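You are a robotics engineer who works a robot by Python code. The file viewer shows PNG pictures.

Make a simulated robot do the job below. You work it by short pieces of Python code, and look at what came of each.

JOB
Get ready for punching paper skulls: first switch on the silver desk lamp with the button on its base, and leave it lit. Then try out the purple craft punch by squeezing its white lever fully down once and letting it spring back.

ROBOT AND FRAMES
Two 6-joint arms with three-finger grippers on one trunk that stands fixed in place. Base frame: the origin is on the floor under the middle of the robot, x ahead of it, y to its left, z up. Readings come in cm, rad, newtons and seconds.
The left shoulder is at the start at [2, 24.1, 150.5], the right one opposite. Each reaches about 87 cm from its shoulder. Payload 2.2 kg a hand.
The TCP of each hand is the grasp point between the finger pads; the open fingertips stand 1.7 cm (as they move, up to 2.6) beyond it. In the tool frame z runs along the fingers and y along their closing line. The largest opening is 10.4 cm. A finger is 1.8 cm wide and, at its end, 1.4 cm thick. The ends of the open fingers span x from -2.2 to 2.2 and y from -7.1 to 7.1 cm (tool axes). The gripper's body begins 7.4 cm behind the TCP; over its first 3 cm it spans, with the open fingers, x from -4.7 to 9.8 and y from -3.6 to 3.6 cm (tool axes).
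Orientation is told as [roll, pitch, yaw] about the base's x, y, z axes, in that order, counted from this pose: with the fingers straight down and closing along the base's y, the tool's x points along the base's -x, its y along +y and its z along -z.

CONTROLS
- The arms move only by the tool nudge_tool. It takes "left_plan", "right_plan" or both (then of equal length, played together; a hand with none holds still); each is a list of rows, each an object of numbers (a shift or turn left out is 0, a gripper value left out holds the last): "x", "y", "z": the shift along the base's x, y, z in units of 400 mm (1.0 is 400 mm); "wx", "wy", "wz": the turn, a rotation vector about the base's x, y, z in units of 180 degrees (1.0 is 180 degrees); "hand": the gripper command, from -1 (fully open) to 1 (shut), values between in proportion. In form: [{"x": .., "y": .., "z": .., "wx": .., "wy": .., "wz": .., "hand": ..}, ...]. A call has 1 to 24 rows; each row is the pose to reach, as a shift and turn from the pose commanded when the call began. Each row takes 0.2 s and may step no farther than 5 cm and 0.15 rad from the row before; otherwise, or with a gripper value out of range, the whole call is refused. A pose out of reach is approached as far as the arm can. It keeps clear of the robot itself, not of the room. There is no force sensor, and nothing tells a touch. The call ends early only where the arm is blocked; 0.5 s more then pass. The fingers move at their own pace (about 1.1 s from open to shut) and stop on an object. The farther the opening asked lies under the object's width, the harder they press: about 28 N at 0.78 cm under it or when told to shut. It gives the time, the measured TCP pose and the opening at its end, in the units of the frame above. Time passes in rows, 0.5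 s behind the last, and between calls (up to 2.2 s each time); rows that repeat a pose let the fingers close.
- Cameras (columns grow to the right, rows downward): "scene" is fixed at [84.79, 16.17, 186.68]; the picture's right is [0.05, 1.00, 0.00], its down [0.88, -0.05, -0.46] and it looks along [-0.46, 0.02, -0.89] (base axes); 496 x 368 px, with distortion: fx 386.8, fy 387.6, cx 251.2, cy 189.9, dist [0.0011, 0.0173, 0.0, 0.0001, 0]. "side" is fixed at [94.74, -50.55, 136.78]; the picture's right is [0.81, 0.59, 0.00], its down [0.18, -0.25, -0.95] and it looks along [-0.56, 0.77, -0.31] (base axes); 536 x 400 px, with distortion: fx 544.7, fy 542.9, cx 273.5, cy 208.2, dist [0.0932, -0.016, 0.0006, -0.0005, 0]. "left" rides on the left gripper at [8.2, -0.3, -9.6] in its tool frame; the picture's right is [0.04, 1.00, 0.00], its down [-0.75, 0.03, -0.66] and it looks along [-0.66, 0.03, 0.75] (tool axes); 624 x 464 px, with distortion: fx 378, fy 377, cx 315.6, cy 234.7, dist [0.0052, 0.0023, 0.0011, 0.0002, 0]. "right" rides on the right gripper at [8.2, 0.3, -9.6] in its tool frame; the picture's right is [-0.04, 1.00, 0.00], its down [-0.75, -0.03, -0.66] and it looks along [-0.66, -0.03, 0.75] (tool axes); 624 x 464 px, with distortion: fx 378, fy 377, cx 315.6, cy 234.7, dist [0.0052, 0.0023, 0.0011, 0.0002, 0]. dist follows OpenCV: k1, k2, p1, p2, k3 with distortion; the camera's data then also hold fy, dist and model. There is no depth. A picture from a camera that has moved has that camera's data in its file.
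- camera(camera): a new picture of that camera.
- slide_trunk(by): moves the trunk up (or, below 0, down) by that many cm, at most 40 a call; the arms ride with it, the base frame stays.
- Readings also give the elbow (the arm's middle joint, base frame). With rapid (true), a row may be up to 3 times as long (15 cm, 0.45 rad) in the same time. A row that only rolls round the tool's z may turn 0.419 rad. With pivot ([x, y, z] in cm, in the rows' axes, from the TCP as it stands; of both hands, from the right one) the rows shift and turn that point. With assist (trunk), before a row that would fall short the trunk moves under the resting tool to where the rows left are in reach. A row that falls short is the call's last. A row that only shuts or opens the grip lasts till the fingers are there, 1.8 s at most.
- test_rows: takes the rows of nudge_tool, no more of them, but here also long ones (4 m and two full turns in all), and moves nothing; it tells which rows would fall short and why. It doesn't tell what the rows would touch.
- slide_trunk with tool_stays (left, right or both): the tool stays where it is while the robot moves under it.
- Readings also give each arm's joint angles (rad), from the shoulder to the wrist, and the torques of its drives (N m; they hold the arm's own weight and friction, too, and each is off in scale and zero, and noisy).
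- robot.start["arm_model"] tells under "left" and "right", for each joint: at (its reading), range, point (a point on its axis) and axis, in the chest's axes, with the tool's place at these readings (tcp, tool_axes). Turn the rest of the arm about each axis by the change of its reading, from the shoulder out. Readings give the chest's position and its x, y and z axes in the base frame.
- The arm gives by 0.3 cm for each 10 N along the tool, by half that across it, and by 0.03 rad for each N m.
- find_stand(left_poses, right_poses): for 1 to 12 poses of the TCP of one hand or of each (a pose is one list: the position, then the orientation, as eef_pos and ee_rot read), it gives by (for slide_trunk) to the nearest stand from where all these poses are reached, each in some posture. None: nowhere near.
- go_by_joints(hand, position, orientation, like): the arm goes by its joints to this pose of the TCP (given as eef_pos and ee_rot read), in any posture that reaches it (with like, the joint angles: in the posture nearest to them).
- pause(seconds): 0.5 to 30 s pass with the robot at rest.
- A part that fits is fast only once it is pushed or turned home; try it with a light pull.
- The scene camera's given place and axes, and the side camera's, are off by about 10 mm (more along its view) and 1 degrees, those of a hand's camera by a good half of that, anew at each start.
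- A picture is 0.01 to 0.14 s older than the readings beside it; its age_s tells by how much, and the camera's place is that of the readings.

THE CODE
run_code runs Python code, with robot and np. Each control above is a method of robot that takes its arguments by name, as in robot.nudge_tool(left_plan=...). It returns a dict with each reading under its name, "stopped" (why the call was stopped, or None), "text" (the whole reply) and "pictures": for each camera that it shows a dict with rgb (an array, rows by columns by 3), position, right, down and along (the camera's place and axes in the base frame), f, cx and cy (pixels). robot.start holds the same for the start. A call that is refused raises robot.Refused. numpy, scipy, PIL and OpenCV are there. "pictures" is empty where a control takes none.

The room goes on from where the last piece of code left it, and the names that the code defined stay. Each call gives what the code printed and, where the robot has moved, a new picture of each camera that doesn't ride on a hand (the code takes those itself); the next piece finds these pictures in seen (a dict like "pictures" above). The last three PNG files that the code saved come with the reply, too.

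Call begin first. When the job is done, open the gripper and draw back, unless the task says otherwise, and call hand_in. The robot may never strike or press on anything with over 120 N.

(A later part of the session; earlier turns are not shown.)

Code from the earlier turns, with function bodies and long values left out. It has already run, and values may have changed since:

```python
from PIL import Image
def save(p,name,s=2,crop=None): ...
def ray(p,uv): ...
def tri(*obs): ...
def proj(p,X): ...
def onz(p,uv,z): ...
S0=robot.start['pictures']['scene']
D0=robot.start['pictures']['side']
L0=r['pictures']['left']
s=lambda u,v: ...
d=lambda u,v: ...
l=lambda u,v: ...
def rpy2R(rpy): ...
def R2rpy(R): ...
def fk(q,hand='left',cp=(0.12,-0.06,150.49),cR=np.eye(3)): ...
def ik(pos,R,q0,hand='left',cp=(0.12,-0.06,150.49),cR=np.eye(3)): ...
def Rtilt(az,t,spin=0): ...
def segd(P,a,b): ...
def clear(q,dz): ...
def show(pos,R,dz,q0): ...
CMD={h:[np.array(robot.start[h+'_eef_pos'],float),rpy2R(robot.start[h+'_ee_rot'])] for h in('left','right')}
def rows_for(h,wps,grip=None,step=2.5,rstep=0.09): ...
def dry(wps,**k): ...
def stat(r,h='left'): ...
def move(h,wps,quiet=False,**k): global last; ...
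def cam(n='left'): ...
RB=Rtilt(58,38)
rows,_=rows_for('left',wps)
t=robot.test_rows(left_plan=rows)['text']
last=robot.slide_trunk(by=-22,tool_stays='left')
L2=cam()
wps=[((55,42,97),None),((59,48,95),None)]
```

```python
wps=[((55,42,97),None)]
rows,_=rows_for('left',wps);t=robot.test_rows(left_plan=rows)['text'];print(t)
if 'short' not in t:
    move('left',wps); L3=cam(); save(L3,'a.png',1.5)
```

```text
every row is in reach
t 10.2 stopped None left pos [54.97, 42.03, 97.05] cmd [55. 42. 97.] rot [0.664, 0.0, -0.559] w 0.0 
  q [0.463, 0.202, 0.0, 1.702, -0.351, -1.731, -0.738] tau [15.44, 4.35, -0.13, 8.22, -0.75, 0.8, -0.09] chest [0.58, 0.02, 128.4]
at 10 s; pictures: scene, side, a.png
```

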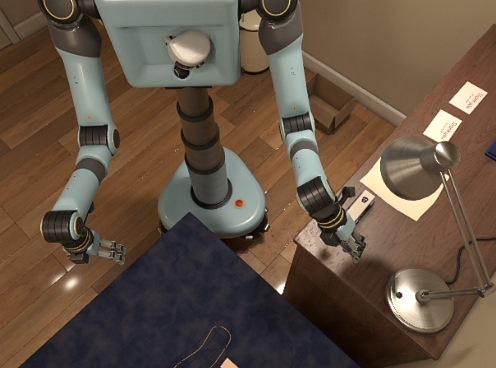

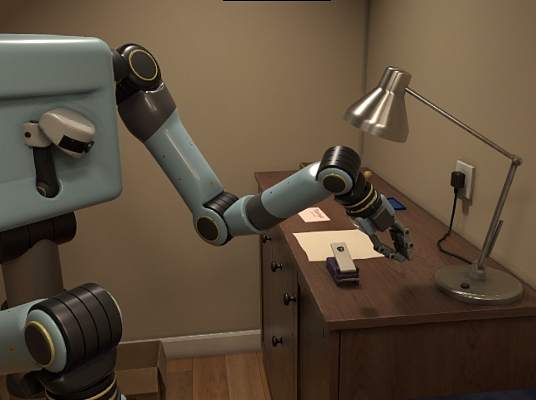

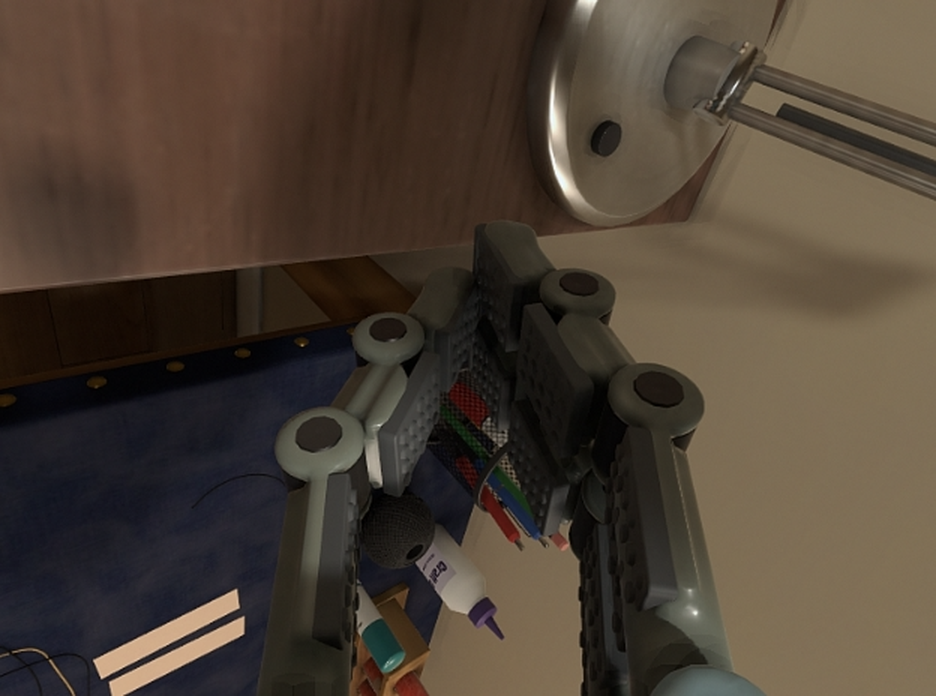

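```python
def totool(r,X,h='left'): return rpy2R(r[h+'_ee_rot']).T@(np.array(X)-np.array(r[h+'_eef_pos']))
def toolray(p,r,uv,x,h='left'):
    o,dd=ray(p,uv);R=rpy2R(r[h+'_ee_rot']);o=totool(r,o,h);dd=R.T@dd;return o+dd*(x-o[0])/dd[0]
for uv,x in [((445,269),.9),((470,269),.9),((430,283),.9),((480,224),2.2),((505,221),2.2),((530,228),2.2)]:
    print(uv,toolray(L3,last,(uv[0]/1.5,uv[1]/1.5),x))
move('left',[((62,49,92.5),None)],step=1.5); L4=cam(); save(L4,'a.png',1.5); save(L4,'b.png',5,(260,100,440,240))
save(L3,'c.png',6,(360,50,450,130))
```

```text
(445, 269) [ 0.9  -0.75  1.5 ]
(470, 269) [ 0.9  -0.16  1.53]
(430, 283) [ 0.9  -1.06  0.89]
(480, 224) [2.2  0.01 1.31]
(505, 221) [2.2  0.56 1.49]
(530, 228) [2.2  1.09 1.22]
t 12.4 stopped None left pos [62.0, 48.91, 92.45] cmd [62.  49.  92.5] rot [0.664, -0.002, -0.559] w 0.0 
  q [0.637, 0.29, 0.0, 1.229, -0.269, -1.424, -0.695] tau [18.3, 6.79, 0.13, 8.39, -0.7, 0.65, -0.06] chest [0.58, 0.04, 128.4]
at 12 s; pictures: scene, side, a.png, b.png, c.png
```

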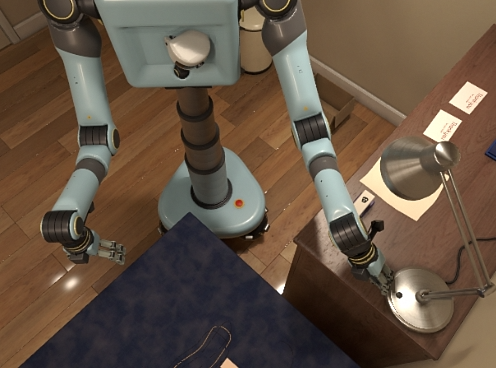

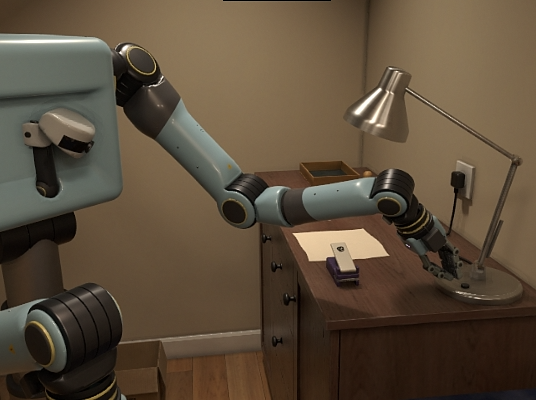

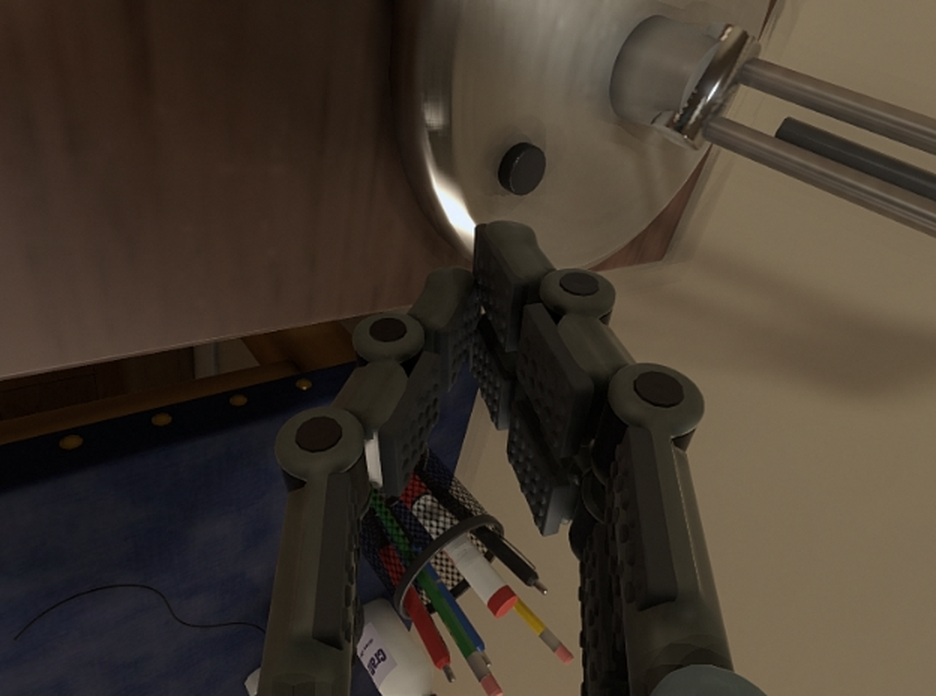

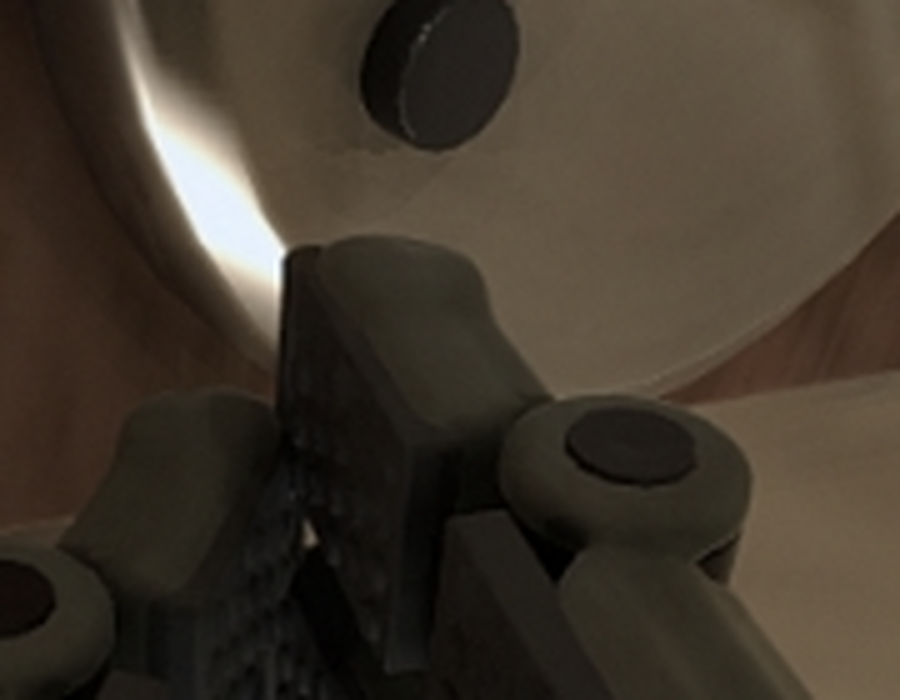

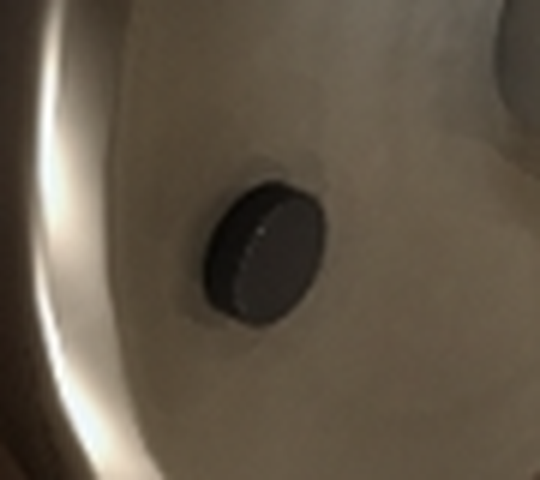

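```python
B,e=tri((L4,(351.6,113.6)),(L3,(406.25,92.75)),(L2,(654/1.5-.17,90.5/1.5-.17)));print(B,e)
print(tri((L4,(351.6,113.6)),(L3,(406.25,92.75))), tri((L4,(351.6,113.6)),(L0,(601/1.5-.17,425/1.5-.17))))
TIP=np.array([0,-0.95,1.45])
P=B-RB@TIP;print(P)
move('left',[(P+[0,0,3],None),(P+[0,0,1.5],None)],step=1.0); L5=cam(); save(L5,'a.png',1.5); save(L5,'b.png',6,(240,120,400,260))
save(cam('side'),'c.png',8,(410,230,520,320))
print(proj(L5,B),proj(L5,B+[0,0,1.5]))
```

```text
[64.62 54.46 87.51] [0.03 0.03 0.04]
(array([64.38, 54.34, 87.71]), array([0.01, 0.01])) (array([64.75, 54.53, 87.39]), array([0.03, 0.03]))
[64.55 54.34 89.24]
t 14.4 stopped None left pos [64.62, 54.23, 90.69] cmd [64.55 54.34 90.74] rot [0.664, -0.003, -0.556] w 0.0 
  q [0.761, 0.347, 0.0, 0.927, -0.234, -1.232, -0.709] tau [19.35, 7.18, -0.15, 8.74, -0.64, 0.67, -0.02] chest [0.6, 0.05, 128.4]
[[266.65 177.26]] [[289.05 195.8 ]]
at 14 s; pictures: scene, side, a.png, b.png, c.png
```

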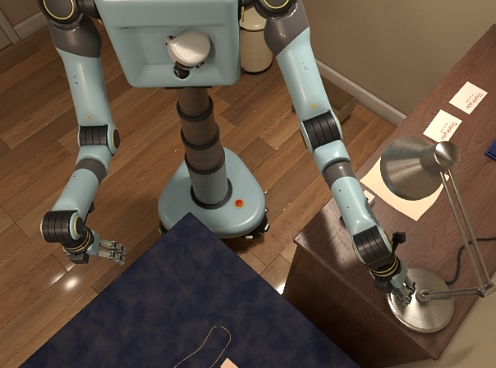

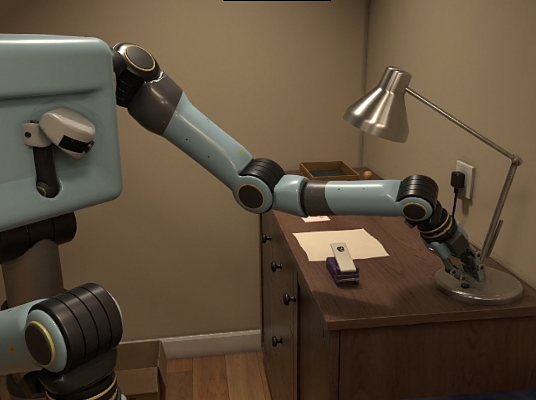

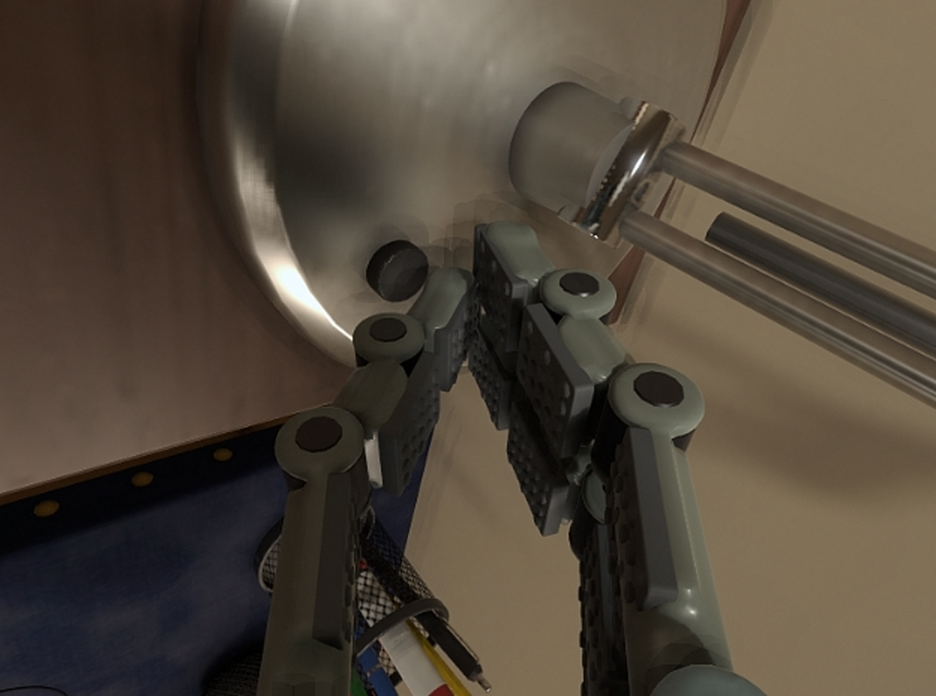

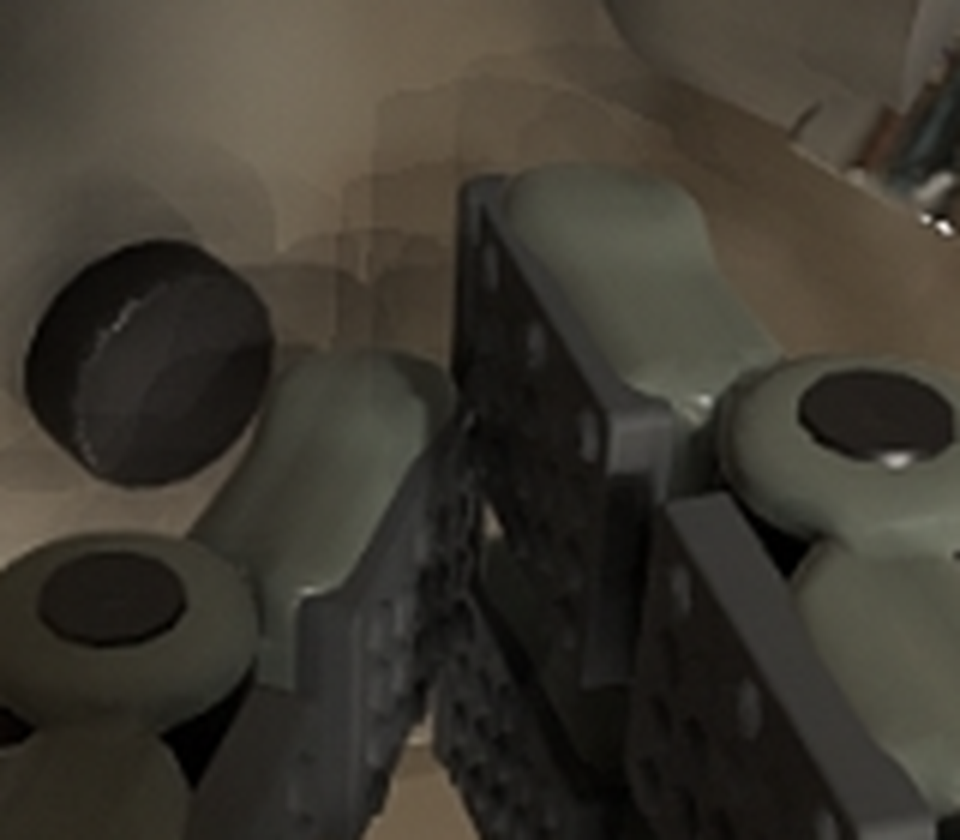

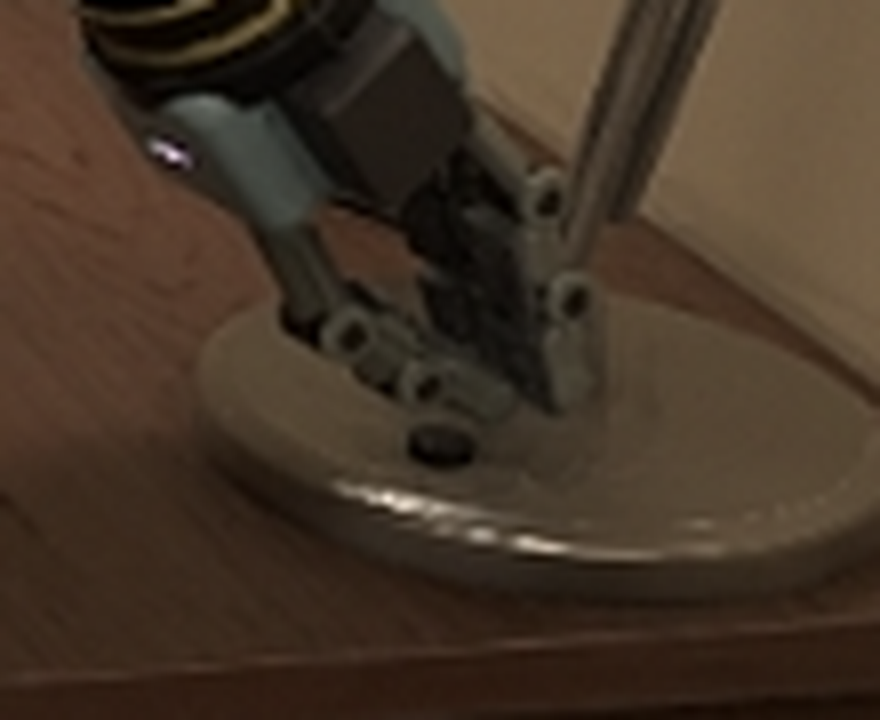

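```python
b5=(268.75,182.6);b4=(351.6,113.6);b3=(406.25,92.75);b2=(654/1.5-.17,90.5/1.5-.17)
print(tri((L5,b5),(L4,b4)),tri((L5,b5),(L3,b3)),tri((L5,b5),(L4,b4),(L3,b3),(L2,b2)))
print(tri((L5,b5),(L0,(601/1.5-.17,425/1.5-.17))))
D5=cam('side');S5=cam('scene')
Rm=rpy2R(last['left_ee_rot']);Pm=np.array(last['left_eef_pos'])
print('side B',(proj(D5,B)-[410,230])*8,'tip',(proj(D5,Pm+Rm@TIP)-[410,230])*8,'tcp',(proj(D5,Pm)-[410,230])*8, 'dbl',(proj(D5,Pm+Rm@np.array([-2.2,0.1,1.6]))-[410,230])*8)
print('scene B',(proj(S5,B)-[365,255])*10,'tip',(proj(S5,Pm+Rm@TIP)-[365,255])*10, 'dbl',(proj(S5,Pm+Rm@np.array([[-2.2,0.1,1.6],[2.2,.1,1.6]]).T.T[0])-[365,255])*10)
save(S5,'a.png',10,(365,255,445,335));save(S0,'b.png',10,(365,255,445,335));save(D0,'c.png',8,(410,230,520,320))
print(totool(last,L5['position']))
```

```text
(array([64.53, 54.36, 87.72]), array([0.12, 0.12])) (array([64.56, 54.38, 87.71]), array([0.11, 0.11])) (array([64.58, 54.39, 87.62]), array([0.16, 0.08, 0.07, 0.03]))
(array([64.5 , 54.38, 87.78]), array([0.11, 0.11]))
side B [[385.98 421.07]] tip [[393.28 371.63]] tcp [[395.18 310.2 ]] dbl [[486.06 381.72]]
scene B [[330.37 393.77]] tip [[346.33 384.1 ]] dbl [[360.59 476.76]]
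[ 8.09 -0.22 -9.81]
at 14 s; pictures: a.png, b.png, c.png
```

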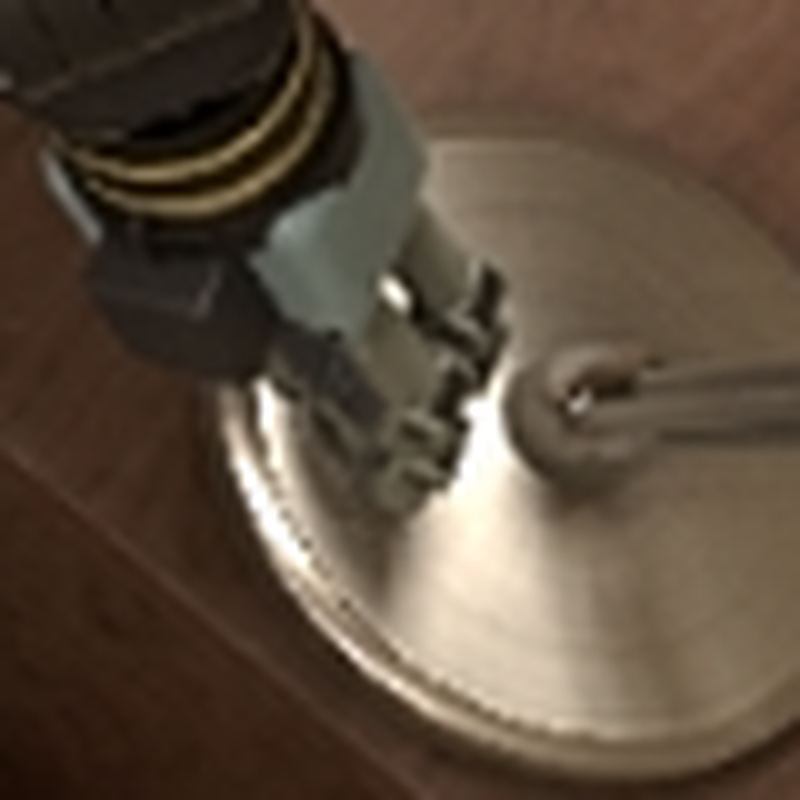

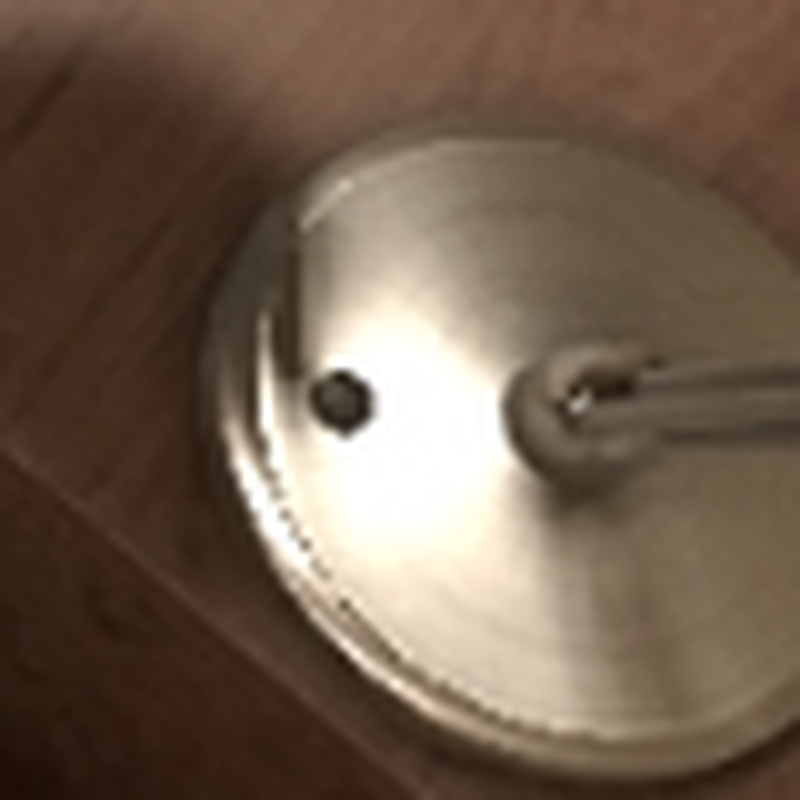

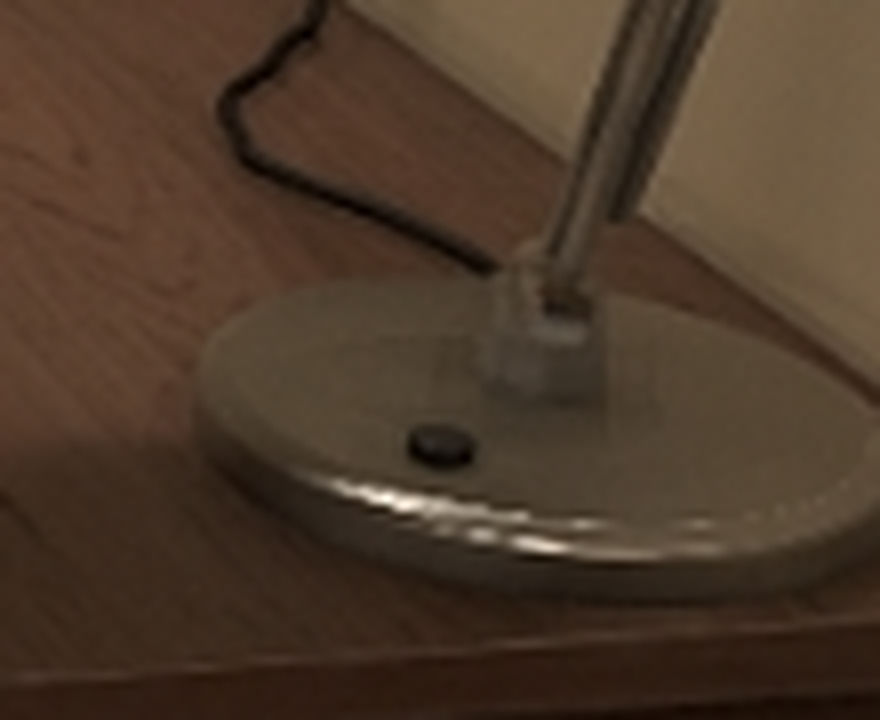

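```python
B=np.array([64.5,54.35,87.7]);TIP=np.array([0,-0.95,1.7]);P=B-RB@TIP;print(P)
def look(n='a.png',lc=(230,130,380,260),sc=(425,245,500,310)):
    L=cam();D=cam('side')
    a=Image.fromarray(L['rgb']).crop(lc);a=a.resize((int(a.width*600/a.height),600),Image.LANCZOS)
    b=Image.fromarray(D['rgb']).crop(sc);b=b.resize((int(b.width*600/b.height),600),Image.LANCZOS)
    im=Image.new('RGB',(a.width+b.width,600));im.paste(a,(0,0));im.paste(b,(a.width,0));im.save(n);return L,D
move('left',[(P+[0,0,1.1],None),(P+[0,0,0.5],None)],step=0.3);L6,D6=look('a.png')
move('left',[(P+[0,0,0.1],None)],step=0.2);L7,D7=look('b.png')
```

```text
[64.34 54.1  89.62]
t 16.5 stopped None left pos [64.39, 53.99, 90.1] cmd [64.34 54.1  90.12] rot [0.664, -0.003, -0.556] w 0.0 
  q [0.749, 0.344, 0.0, 0.934, -0.234, -1.227, -0.703] tau [19.59, 7.49, -0.17, 8.73, -0.64, 0.63, -0.06] chest [0.59, 0.06, 128.4]
t 17.3 stopped None left pos [64.46, 53.95, 89.82] cmd [64.34 54.1  89.72] rot [0.664, -0.001, -0.556] w 0.0 
  q [0.75, 0.34, 0.0, 0.918, -0.241, -1.215, -0.698] tau [19.39, 6.21, -0.01, 8.62, -0.5, 0.64, 0.04] chest [0.58, 0.05, 128.4]
at 17 s; pictures: scene, side, a.png, b.png
```

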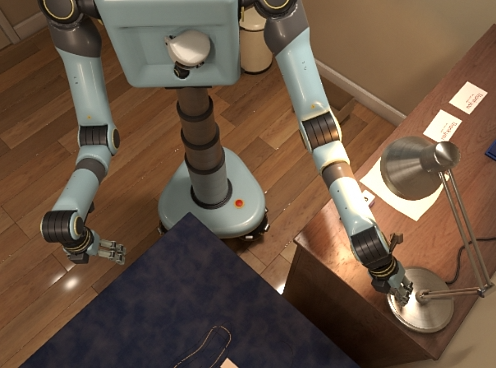

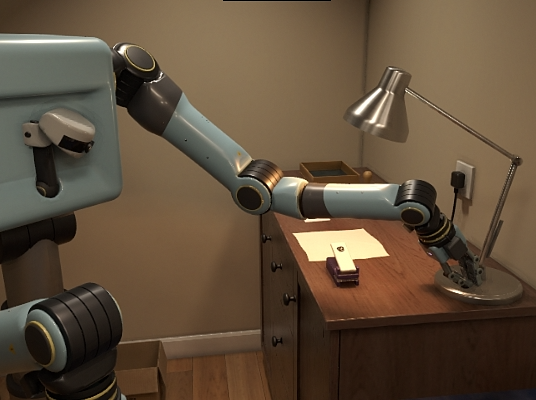

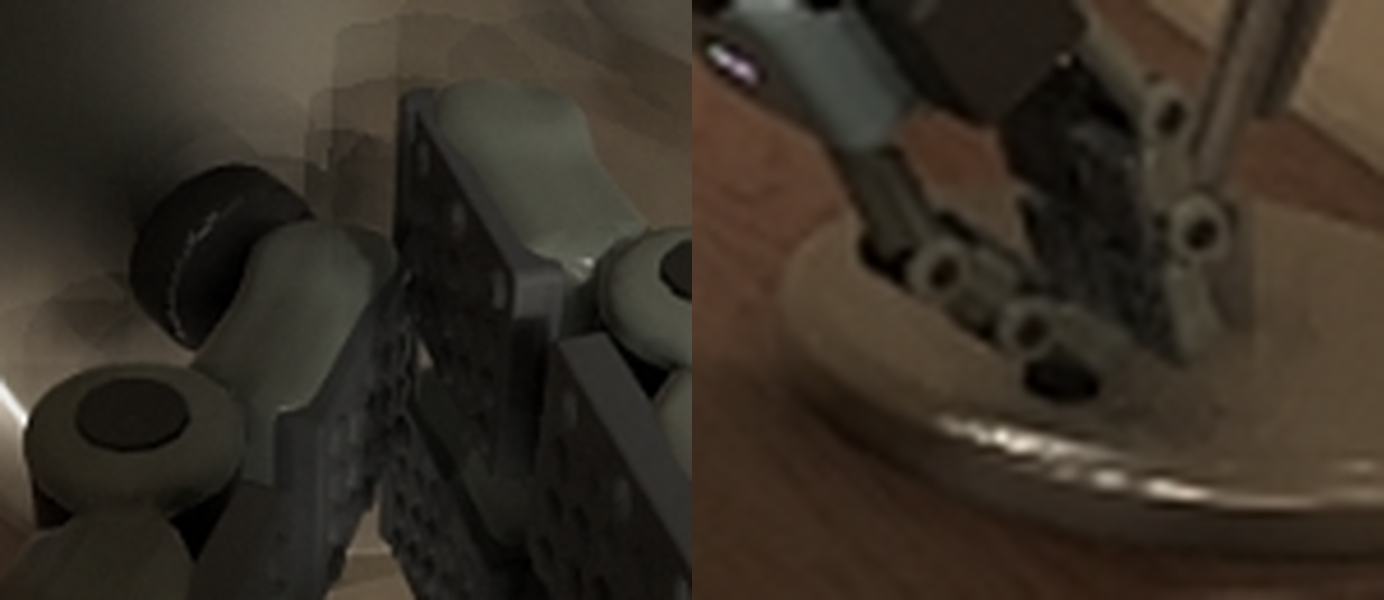

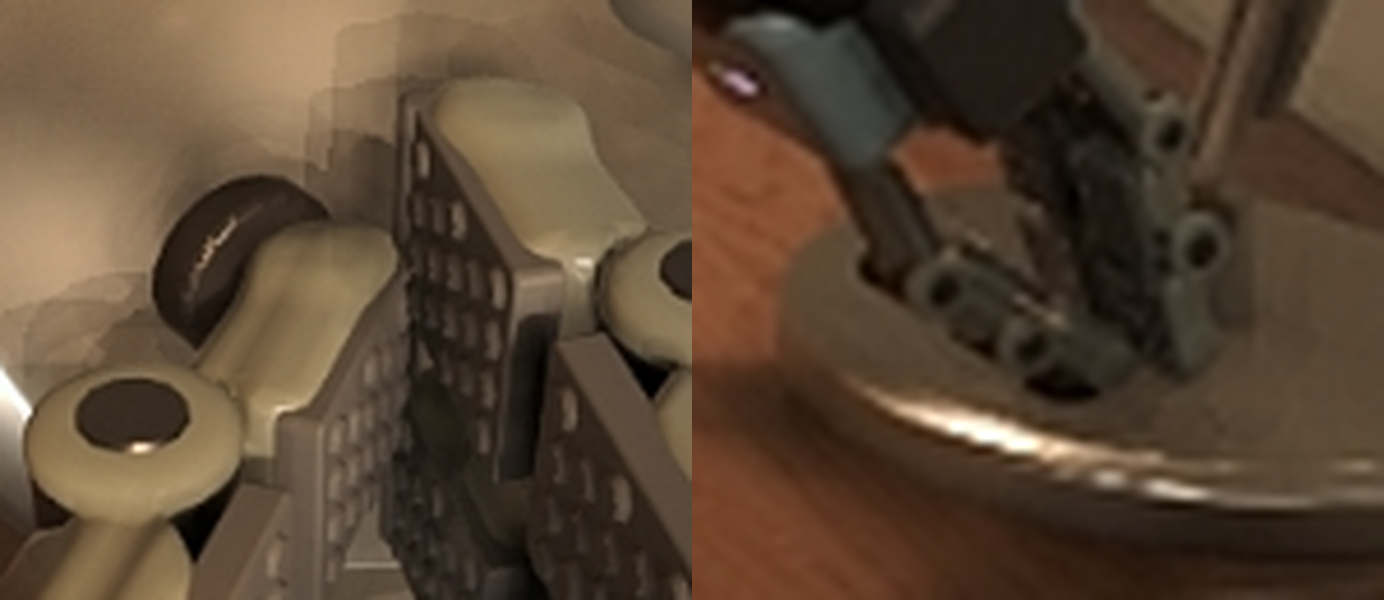

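```python
move('left',[(P+[0,0,2],None),((62,49,92.5),None),((55,42,97),None)],step=1.2);L8=cam();save(L8,'a.png',1.5)
```

```text
t 21.1 stopped None left pos [54.77, 41.81, 97.13] cmd [55. 42. 97.] rot [0.665, -0.002, -0.56] w 0.0 
  q [0.459, 0.202, 0.0, 1.709, -0.351, -1.733, -0.738] tau [16.15, 4.43, -0.24, 7.05, -0.75, 0.67, -0.07] chest [0.58, 0.04, 128.4]
at 21 s; pictures: scene, side, a.png
```

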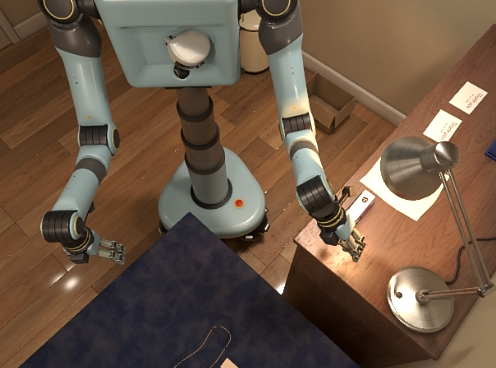

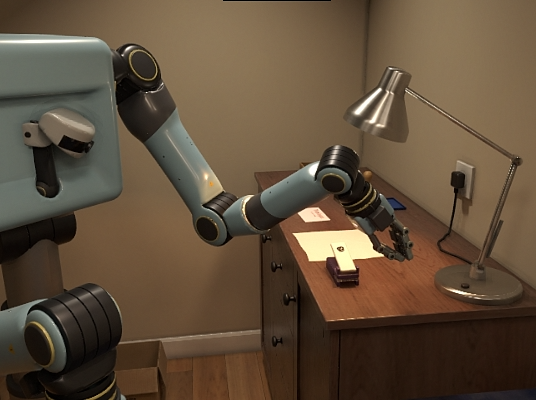

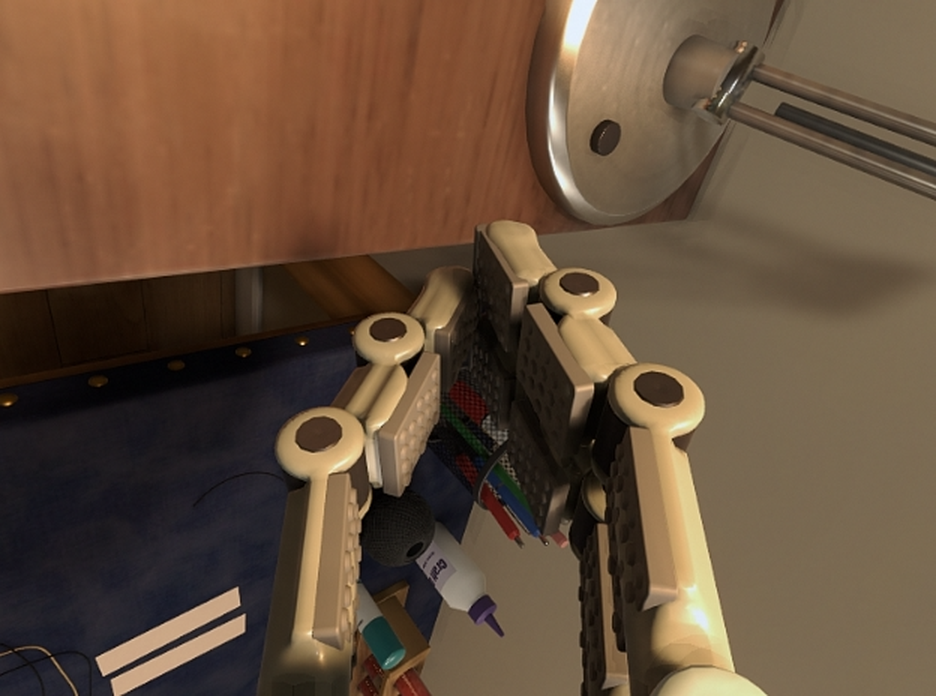

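```python
RP=Rtilt(45,25,-90);print(RP,R2rpy(RP))
qq=np.array([0,0.5,0,1.8,0,-1.4,1])
for dz in (-22,-10,0):
    for p in [(33,42,96),(37,49,96),(37.5,49.5,93),(37.5,49.5,90)]: show(p,RP,dz,qq)
print()
move('left',[((48,34,99),None)])
last=robot.slide_trunk(by=14,tool_stays='left');stat(last)
CMD['right']=[np.array(last['right_eef_pos'],float),rpy2R(last['right_ee_rot'])]
dry([((34,42,97),RP)])
```

```text
[[-0.64 -0.71  0.3 ]
 [-0.64  0.71  0.3 ]
 [-0.42  0.   -0.91]] [ 0.   -0.44  0.79]
[33 42 96] -22 q [-0.25  1.04  0.    2.38  0.58 -1.7   1.4 ] err 0.00 elb [  0.75  53.61 110.89] wr [ 26.66  35.66 115.23] {'upper': 31.5, 'fore': 12.9, 'wrist': 11.4, 'body': 12.0, 'cam': 23.2, 'fing': 16.9}
[37 49 96] -22 q [-0.27  1.3   0.    2.16  0.77 -1.4   1.41] err 0.00 elb [  2.56  57.13 118.93] wr [ 30.66  42.66 115.23] {'upper': 29.6, 'fore': 6.0, 'wrist': 4.5, 'body': 5.5, 'cam': 17.7, 'fing': 14.1}
[37.5 49.5 93. ] -22 q [-0.23  1.12  0.    2.09  0.65 -1.45  1.27] err 0.00 elb [  1.63  54.97 113.34] wr [ 31.16  43.16 112.23] {'upper': 30.6, 'fore': 6.8, 'wrist': 5.3, 'body': 6.3, 'cam': 19.6, 'fing': 16.9}
[37.5 49.5 90. ] -22 q [-0.23  1.    0.    2.04  0.56 -1.44  1.19] err 0.00 elb [  0.88  52.93 109.78] wr [ 31.16  43.16 109.23] {'upper': 31.5, 'fore': 8.9, 'wrist': 7.4, 'body': 8.4, 'cam': 22.0, 'fing': 19.8}
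[33 42 96] -10 q [-0.33  0.63  0.    2.14  0.21 -1.51  1.09] err 0.00 elb [ -3.95  44.13 113.18] wr [ 26.66  35.66 115.23] {'upper': 36.0, 'fore': 12.9, 'wrist': 11.4, 'body': 12.0, 'cam': 23.2, 'fing': 16.9}
[37 49 96] -10 q [-0.24  0.81  0.    1.94  0.4  -1.38  1.08] err 0.00 elb [ -0.53  48.79 116.69] wr [ 30.66  42.66 115.23] {'upper': 32.6, 'fore': 6.0, 'wrist': 4.5, 'body': 5.5, 'cam': 17.7, 'fing': 14.1}
[37.5 49.5 93. ] -10 q [-0.21  0.73  0.    1.84  0.34 -1.32  1.01] err 0.00 elb [ -0.35  46.82 114.79] wr [ 31.16  43.16 112.23] {'upper': 32.7, 'fore': 6.8, 'wrist': 5.3, 'body': 6.3, 'cam': 19.6, 'fing': 16.9}
[37.5 49.5 90. ] -10 q [-0.2   0.66  0.    1.76  0.29 -1.26  0.97] err 0.00 elb [ -0.36  44.96 113.25] wr [ 31.16  43.16 109.23] {'upper': 33.1, 'fore': 8.9, 'wrist': 7.4, 'body': 8.4, 'cam': 22.0, 'fing': 19.8}
[33 42 96] 0 q [-0.32  0.42  0.    1.85  0.04 -1.25  0.97] err 0.00 elb [ -4.74  38.08 119.8 ] wr [ 26.66  35.66 115.23] {'upper': 38.4, 'fore': 12.9, 'wrist': 11.4, 'body': 12.0, 'cam': 23.2, 'fing': 16.9}
[37 49 96] 0 q [-0.19  0.57  0.    1.66  0.22 -1.17  0.92] err 0.00 elb [ -0.53  42.54 121.57] wr [ 30.66  42.66 115.23] {'upper': 33.5, 'fore': 6.0, 'wrist': 4.5, 'body': 5.5, 'cam': 17.7, 'fing': 14.1}
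[37.5 49.5 93. ] 0 q [-0.15  0.52  0.    1.54  0.19 -1.09  0.88] err 0.00 elb [  0.53  41.09 120.62] wr [ 31.16  43.16 112.23] {'upper': 32.7, 'fore': 6.8, 'wrist': 5.3, 'body': 6.3, 'cam': 19.6, 'fing': 16.9}
[37.5 49.5 90. ] 0 q [-0.12  0.47  0.    1.42  0.15 -1.    0.85] err 0.00 elb [  1.35  39.66 119.82] wr [ 31.16  43.16 109.23] {'upper': 32.2, 'fore': 8.9, 'wrist': 7.4, 'body': 8.4, 'cam': 22.0, 'fing': 19.8}

t 22.6 stopped None left pos [48.0, 33.87, 99.04] cmd [48. 34. 99.] rot [0.665, -0.002, -0.56] w 0.0 
  q [0.321, -0.058, 0.0, 2.018, -0.635, -1.85, -0.88] tau [13.06, 1.34, -0.05, 7.12, -0.66, 0.79, -0.06] chest [0.6, 0.06, 128.4]
t 25.3 stopped None left pos [48.08, 33.81, 99.01] cmd [48. 34. 99.] rot [0.665, 0.0, -0.558] w 0.0 
  q [0.145, -0.044, 0.0, 1.747, -0.593, -1.501, -0.637] tau [12.17, 1.23, -0.03, 8.73, -0.69, 0.56, -0.07] chest [0.16, 0.02, 142.28]
[47.12 34.5  98.88] -8.210000000000008 q [ 0.13 -0.01  0.    1.77 -0.55 -1.52 -0.55] err 0.00 elb [  9.43  23.57 108.65] wr [ 40.44  23.62 115.82] {'upper': 33.2, 'fore': 16.0, 'wrist': 14.5, 'body': 12.7, 'cam': 14.1, 'fing': 15.0}
[46.25 35.   98.75] -8.210000000000008 q [ 0.11  0.01  0.    1.79 -0.52 -1.54 -0.47] err 0.00 elb [  8.81  24.36 108.52] wr [ 39.77  24.33 115.91] {'upper': 33.2, 'fore': 15.4, 'wrist': 13.9, 'body': 12.4, 'cam': 14.8, 'fing': 14.7}
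[45.38 35.5  98.62] -8.210000000000008 q [ 0.09  0.03  0.    1.82 -0.48 -1.56 -0.38] err 0.00 elb [  8.17  25.23 108.42] wr [ 39.08  25.06 115.99] {'upper': 33.3, 'fore': 14.9, 'wrist': 13.4, 'body': 12.0, 'cam': 15.4, 'fing': 14.5}
[44.5 36.  98.5] -8.210000000000008 q [ 0.07  0.06  0.    1.84 -0.44 -1.58 -0.29] err 0.00 elb [  7.49  26.16 108.35] wr [ 38.36  25.82 116.08] {'upper': 33.4, 'fore': 14.3, 'wrist': 12.8, 'body': 11.7, 'cam': 16.1, 'fing': 14.3}
[43.62 36.5  98.38] -8.210000000000008 q [ 0.05  0.09  0.    1.87 -0.4  -1.6  -0.19] err 0.00 elb [  6.78  27.17 108.32] wr [ 37.62  26.59 116.15] {'upper': 33.4, 'fore': 13.8, 'wrist': 12.3, 'body': 11.4, 'cam': 16.7, 'fing': 14.2}
[42.75 37.   98.25] -8.210000000000008 q [ 0.03  0.12  0.    1.89 -0.35 -1.61 -0.1 ] err 0.00 elb [  6.03  28.25 108.34] wr [ 36.85  27.38 116.22] {'upper': 33.5, 'fore': 13.3, 'wrist': 11.8, 'body': 11.1, 'cam': 17.4, 'fing': 14.1}
[41.88 37.5  98.12] -8.210000000000008 q [ 0.    0.16  0.    1.92 -0.3  -1.62  0.  ] err 0.00 elb [  5.25  29.41 108.43] wr [ 36.06  28.19 116.28] {'upper': 33.6, 'fore': 12.9, 'wrist': 11.4, 'body': 10.8, 'cam': 18.0, 'fing': 14.0}
[41. 38. 98.] -8.210000000000008 q [-0.02  0.19  0.    1.94 -0.25 -1.63  0.1 ] err 0.00 elb [  4.42  30.65 108.58] wr [ 35.24  29.   116.33] {'upper': 33.7, 'fore': 12.5, 'wrist': 11.0, 'body': 10.6, 'cam': 18.6, 'fing': 14.0}
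[40.12 38.5  97.88] -8.210000000000008 q [-0.05  0.23  0.    1.96 -0.2  -1.64  0.21] err 0.00 elb [  3.55  31.96 108.81] wr [ 34.39  29.83 116.37] {'upper': 33.8, 'fore': 12.1, 'wrist': 10.6, 'body': 10.4, 'cam': 19.1, 'fing': 14.1}
[39.25 39.   97.75] -8.210000000000008 q [-0.08  0.27  0.    1.98 -0.15 -1.64  0.32] err 0.00 elb [  2.64  33.35 109.14] wr [ 33.51  30.66 116.4 ] {'upper': 34.0, 'fore': 11.8, 'wrist': 10.3, 'body': 10.3, 'cam': 19.7, 'fing': 14.2}
[38.38 39.5  97.62] -8.210000000000008 q [-0.11  0.32  0.    2.   -0.09 -1.63  0.43] err 0.00 elb [  1.7   34.81 109.58] wr [ 32.6   31.5  116.41] {'upper': 34.2, 'fore': 11.7, 'wrist': 10.2, 'body': 10.2, 'cam': 20.1, 'fing': 14.3}
[37.5 40.  97.5] -8.210000000000008 q [-0.14  0.37  0.    2.02 -0.03 -1.62  0.55] err 0.00 elb [  0.72  36.33 110.15] wr [ 31.67  32.34 116.41] {'upper': 34.4, 'fore': 11.5, 'wrist': 10.0, 'body': 10.2, 'cam': 20.6, 'fing': 14.5}
[36.62 40.5  97.38] -8.210000000000008 q [-0.17  0.42  0.    2.04  0.02 -1.6   0.67] err 0.00 elb [ -0.27  37.91 110.86] wr [ 30.71  33.18 116.39] {'upper': 34.7, 'fore': 11.5, 'wrist': 10.0, 'body': 10.2, 'cam': 21.0, 'fing': 14.7}
[35.75 41.   97.25] -8.210000000000008 q [-0.21  0.47  0.    2.06  0.08 -1.58  0.79] err 0.00 elb [ -1.28  39.55 111.73] wr [ 29.72  34.01 116.36] {'upper': 35.0, 'fore': 11.5, 'wrist': 10.0, 'body': 10.3, 'cam': 21.3, 'fing': 15.0}
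[34.88 41.5  97.12] -8.210000000000008 q [-0.25  0.52  0.    2.08  0.13 -1.55  0.92] err 0.00 elb [ -2.27  41.22 112.76] wr [ 28.7   34.84 116.3 ] {'upper': 35.4, 'fore': 11.7, 'wrist': 10.2, 'body': 10.6, 'cam': 21.7, 'fing': 15.2}
[34. 42. 97.] -8.210000000000008 q [-0.29  0.58  0.    2.09  0.18 -1.51  1.05] err 0.00 elb [ -3.24  42.93 113.99] wr [ 27.66  35.66 116.23] {'upper': 35.8, 'fore': 11.9, 'wrist': 10.4, 'body': 10.9, 'cam': 22.0, 'fing': 15.6}
16 every row is in reach
at 25 s; pictures: scene, side
```

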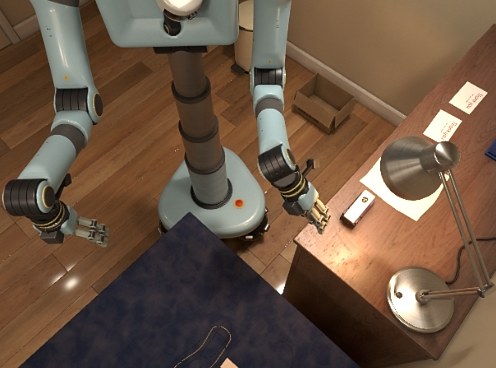

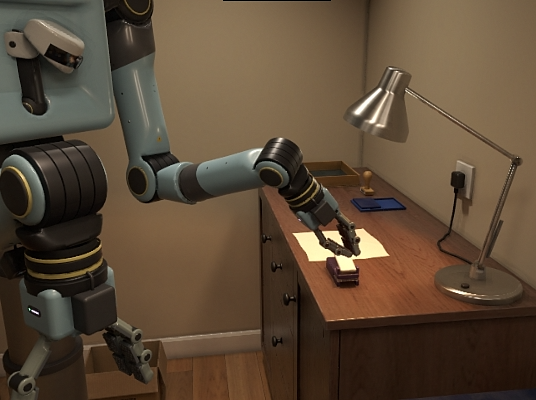

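```python
move('left',[((34,42,97),RP)]);M1=cam();save(M1,'a.png',2)
move('left',[((37,46,95),None)],step=1.5);M2=cam();save(M2,'b.png',2)
```

```text
t 28.9 stopped None left pos [33.92, 41.74, 97.06] cmd [34. 42. 97.] rot [-0.001, -0.434, 0.785] w 0.0 
  q [-0.286, 0.574, 0.0, 2.103, 0.178, -1.515, 1.049] tau [5.48, 9.35, -0.18, 6.76, -0.46, 0.21, -0.07] chest [0.16, 0.04, 142.28]
t 30.3 stopped None left pos [37.02, 45.74, 95.02] cmd [37. 46. 95.] rot [-0.001, -0.433, 0.783] w 0.0 
  q [-0.209, 0.623, 0.0, 1.922, 0.246, -1.405, 1.004] tau [5.98, 11.38, -0.09, 7.11, -0.49, 0.42, 0.07] chest [0.14, 0.03, 142.28]
at 30 s; pictures: scene, side, a.png, b.png
```

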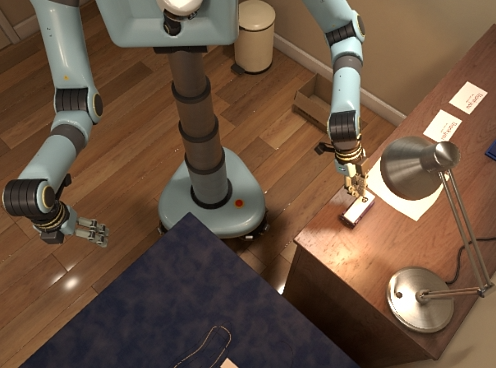

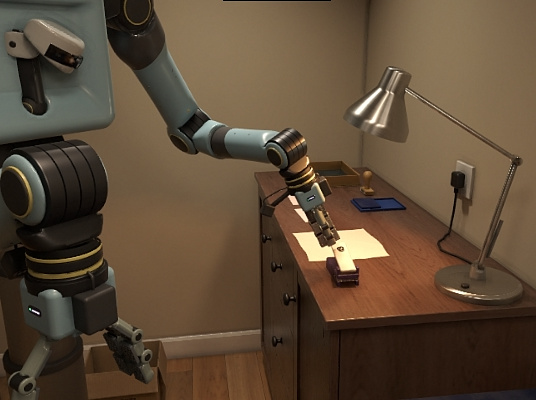

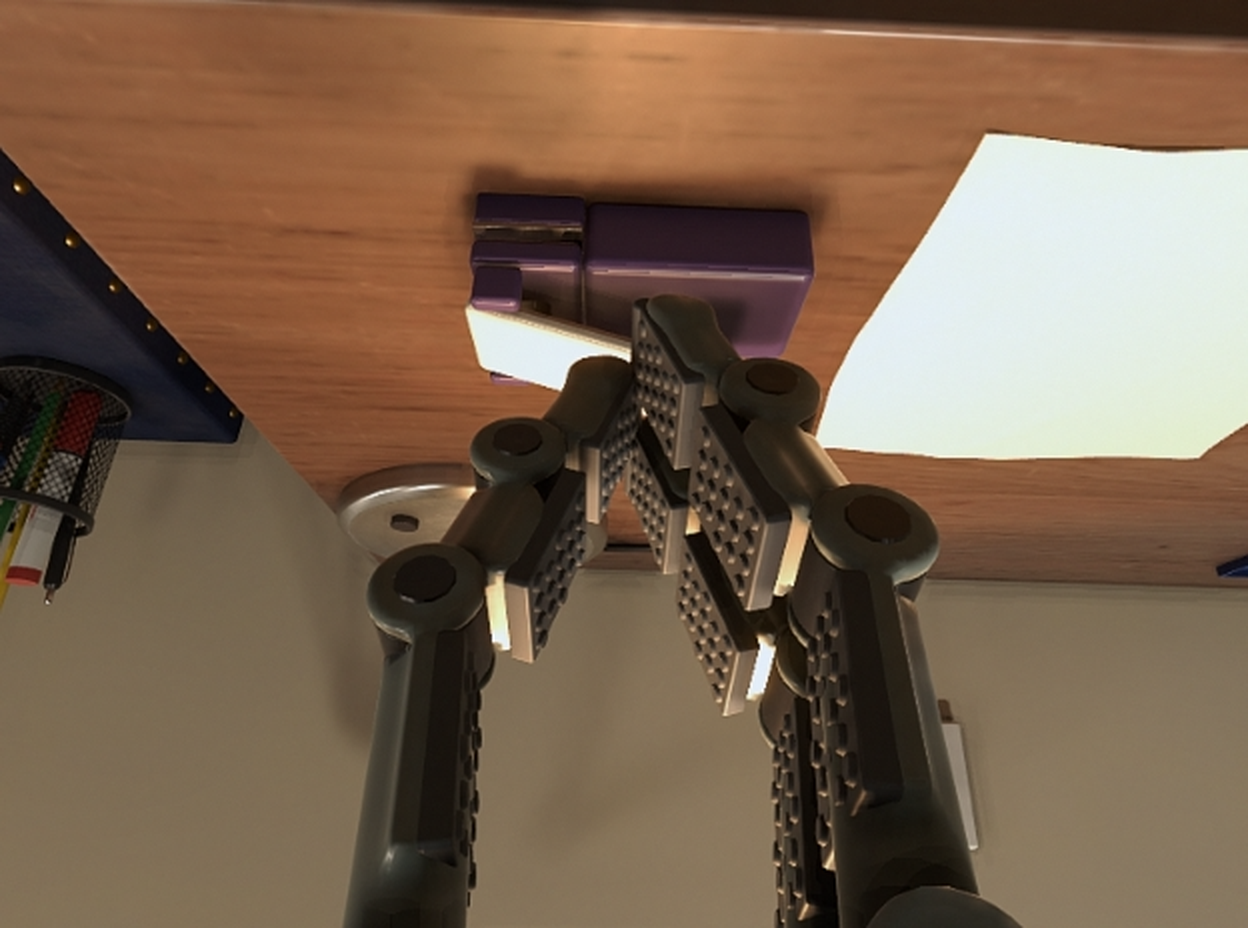

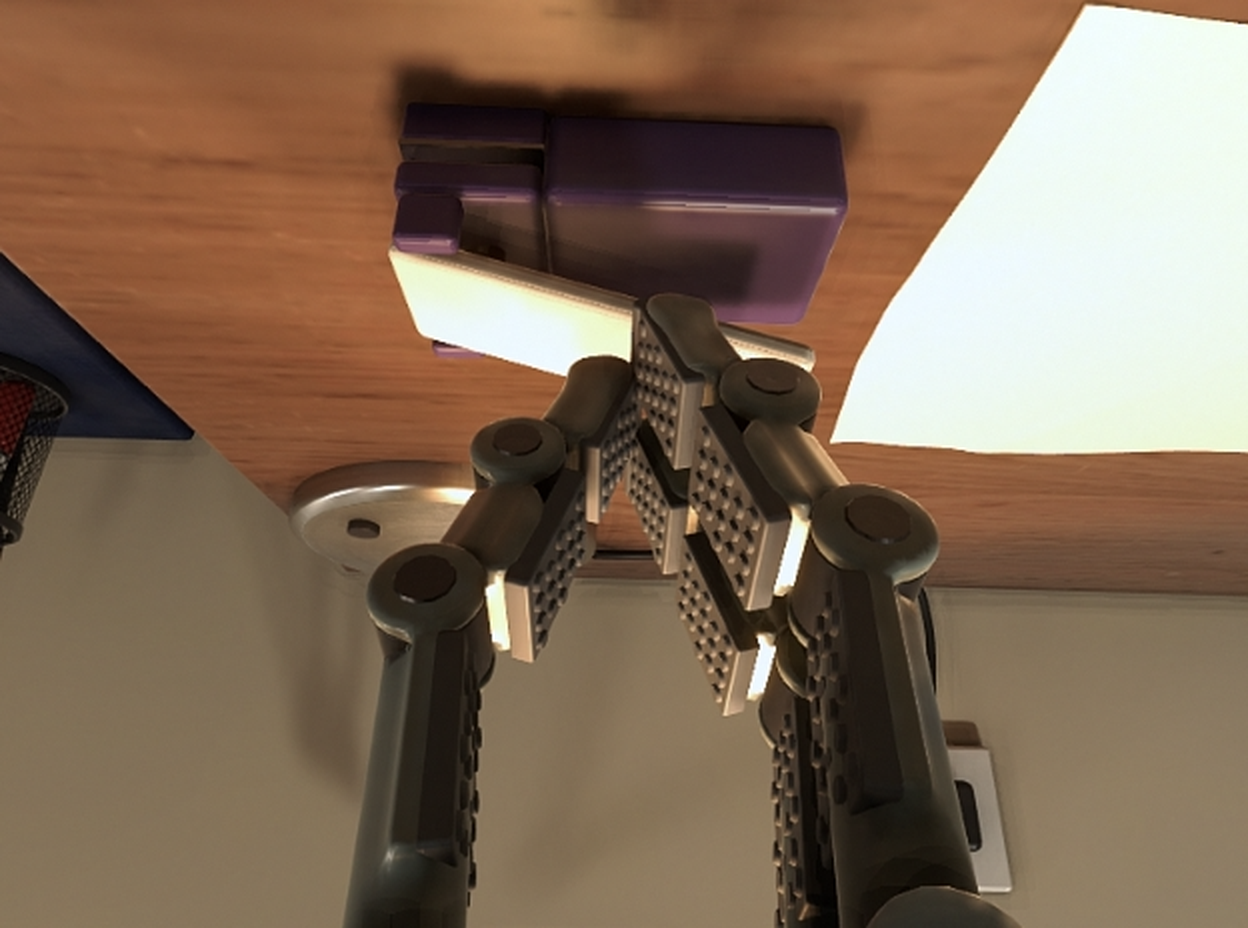

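```python
m1=lambda u,v:(M1,(u/2-.25,v/2-.25));m2=lambda u,v:(M2,(u/2-.25,v/2-.25))
U=np.array([-1,1,0])/2**.5;V=np.array([1,1,0])/2**.5
def pr(n,t): x,e=t;print(n,x,e,'u,v',round(x@U,2),round(x@V,2));return x
pr('backL',tri(m1(468,308),m2(391,251),l(492,201)))
pr('backR',tri(m1(483,368),m2(421,337),l(525,238)))
pr('tipL',tri(m2(814,358),l(629,114)))
pr('base top near tip',tri(m1(812,273),m2(845,208)))
pr('base top far tip',tri(m1(783,356),m2(801,321)))
pr('base bottom near tip',tri(m1(807,212),m2(836,128)))
pr('base bottom near hinge',tri(m1(479,193),m2(408,103)))
pr('paper corner',tri(m1(987,134),m2(1085,5)))
pr('paper corner2',tri(m1(816,443),m2(832,442),l(802,204)))
move('left',[((37,48.5,96),None)],step=1.5);M3=cam()
Image.fromarray(M3['rgb'][::-1,::-1]).resize((1248,928),Image.LANCZOS).save('a.png');save(M3,'b.png',2)
save(L0,'c.png',6,(310,30,460,175))
```

```text
backL [42.17 43.27 89.35] [0.02 0.11 0.1 ] u,v 0.78 60.42
backR [44.67 45.61 89.28] [0.04 0.12 0.15] u,v 0.66 63.84
tipL [35.9  49.94 91.59] [0.1 0.1] u,v 9.93 60.69
base top near tip [34.86 50.25 87.83] [0.03 0.03] u,v 10.88 60.18
base top far tip [37.17 52.09 88.87] [0.02 0.02] u,v 10.55 63.12
base bottom near tip [34.6  49.77 85.95] [0. 0.] u,v 10.73 59.66
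base bottom near hinge [41.88 42.98 85.35] [0.04 0.04] u,v 0.77 60.01
paper corner [29.62 50.67 85.68] [0.02 0.02] u,v 14.88 56.78
paper corner2 [43.33 65.01 85.44] [0.17 0.1  0.2 ] u,v 15.33 76.61
t 31.1 stopped None left pos [36.85, 48.36, 96.05] cmd [37.  48.5 96. ] rot [-0.003, -0.433, 0.783] w 0.0 
  q [-0.23, 0.74, 0.0, 1.911, 0.344, -1.365, 1.047] tau [6.14, 12.01, -0.13, 6.73, -0.41, 0.4, -0.02] chest [0.14, 0.06, 142.28]
at 31 s; pictures: scene, side, a.png, b.png, c.png
```

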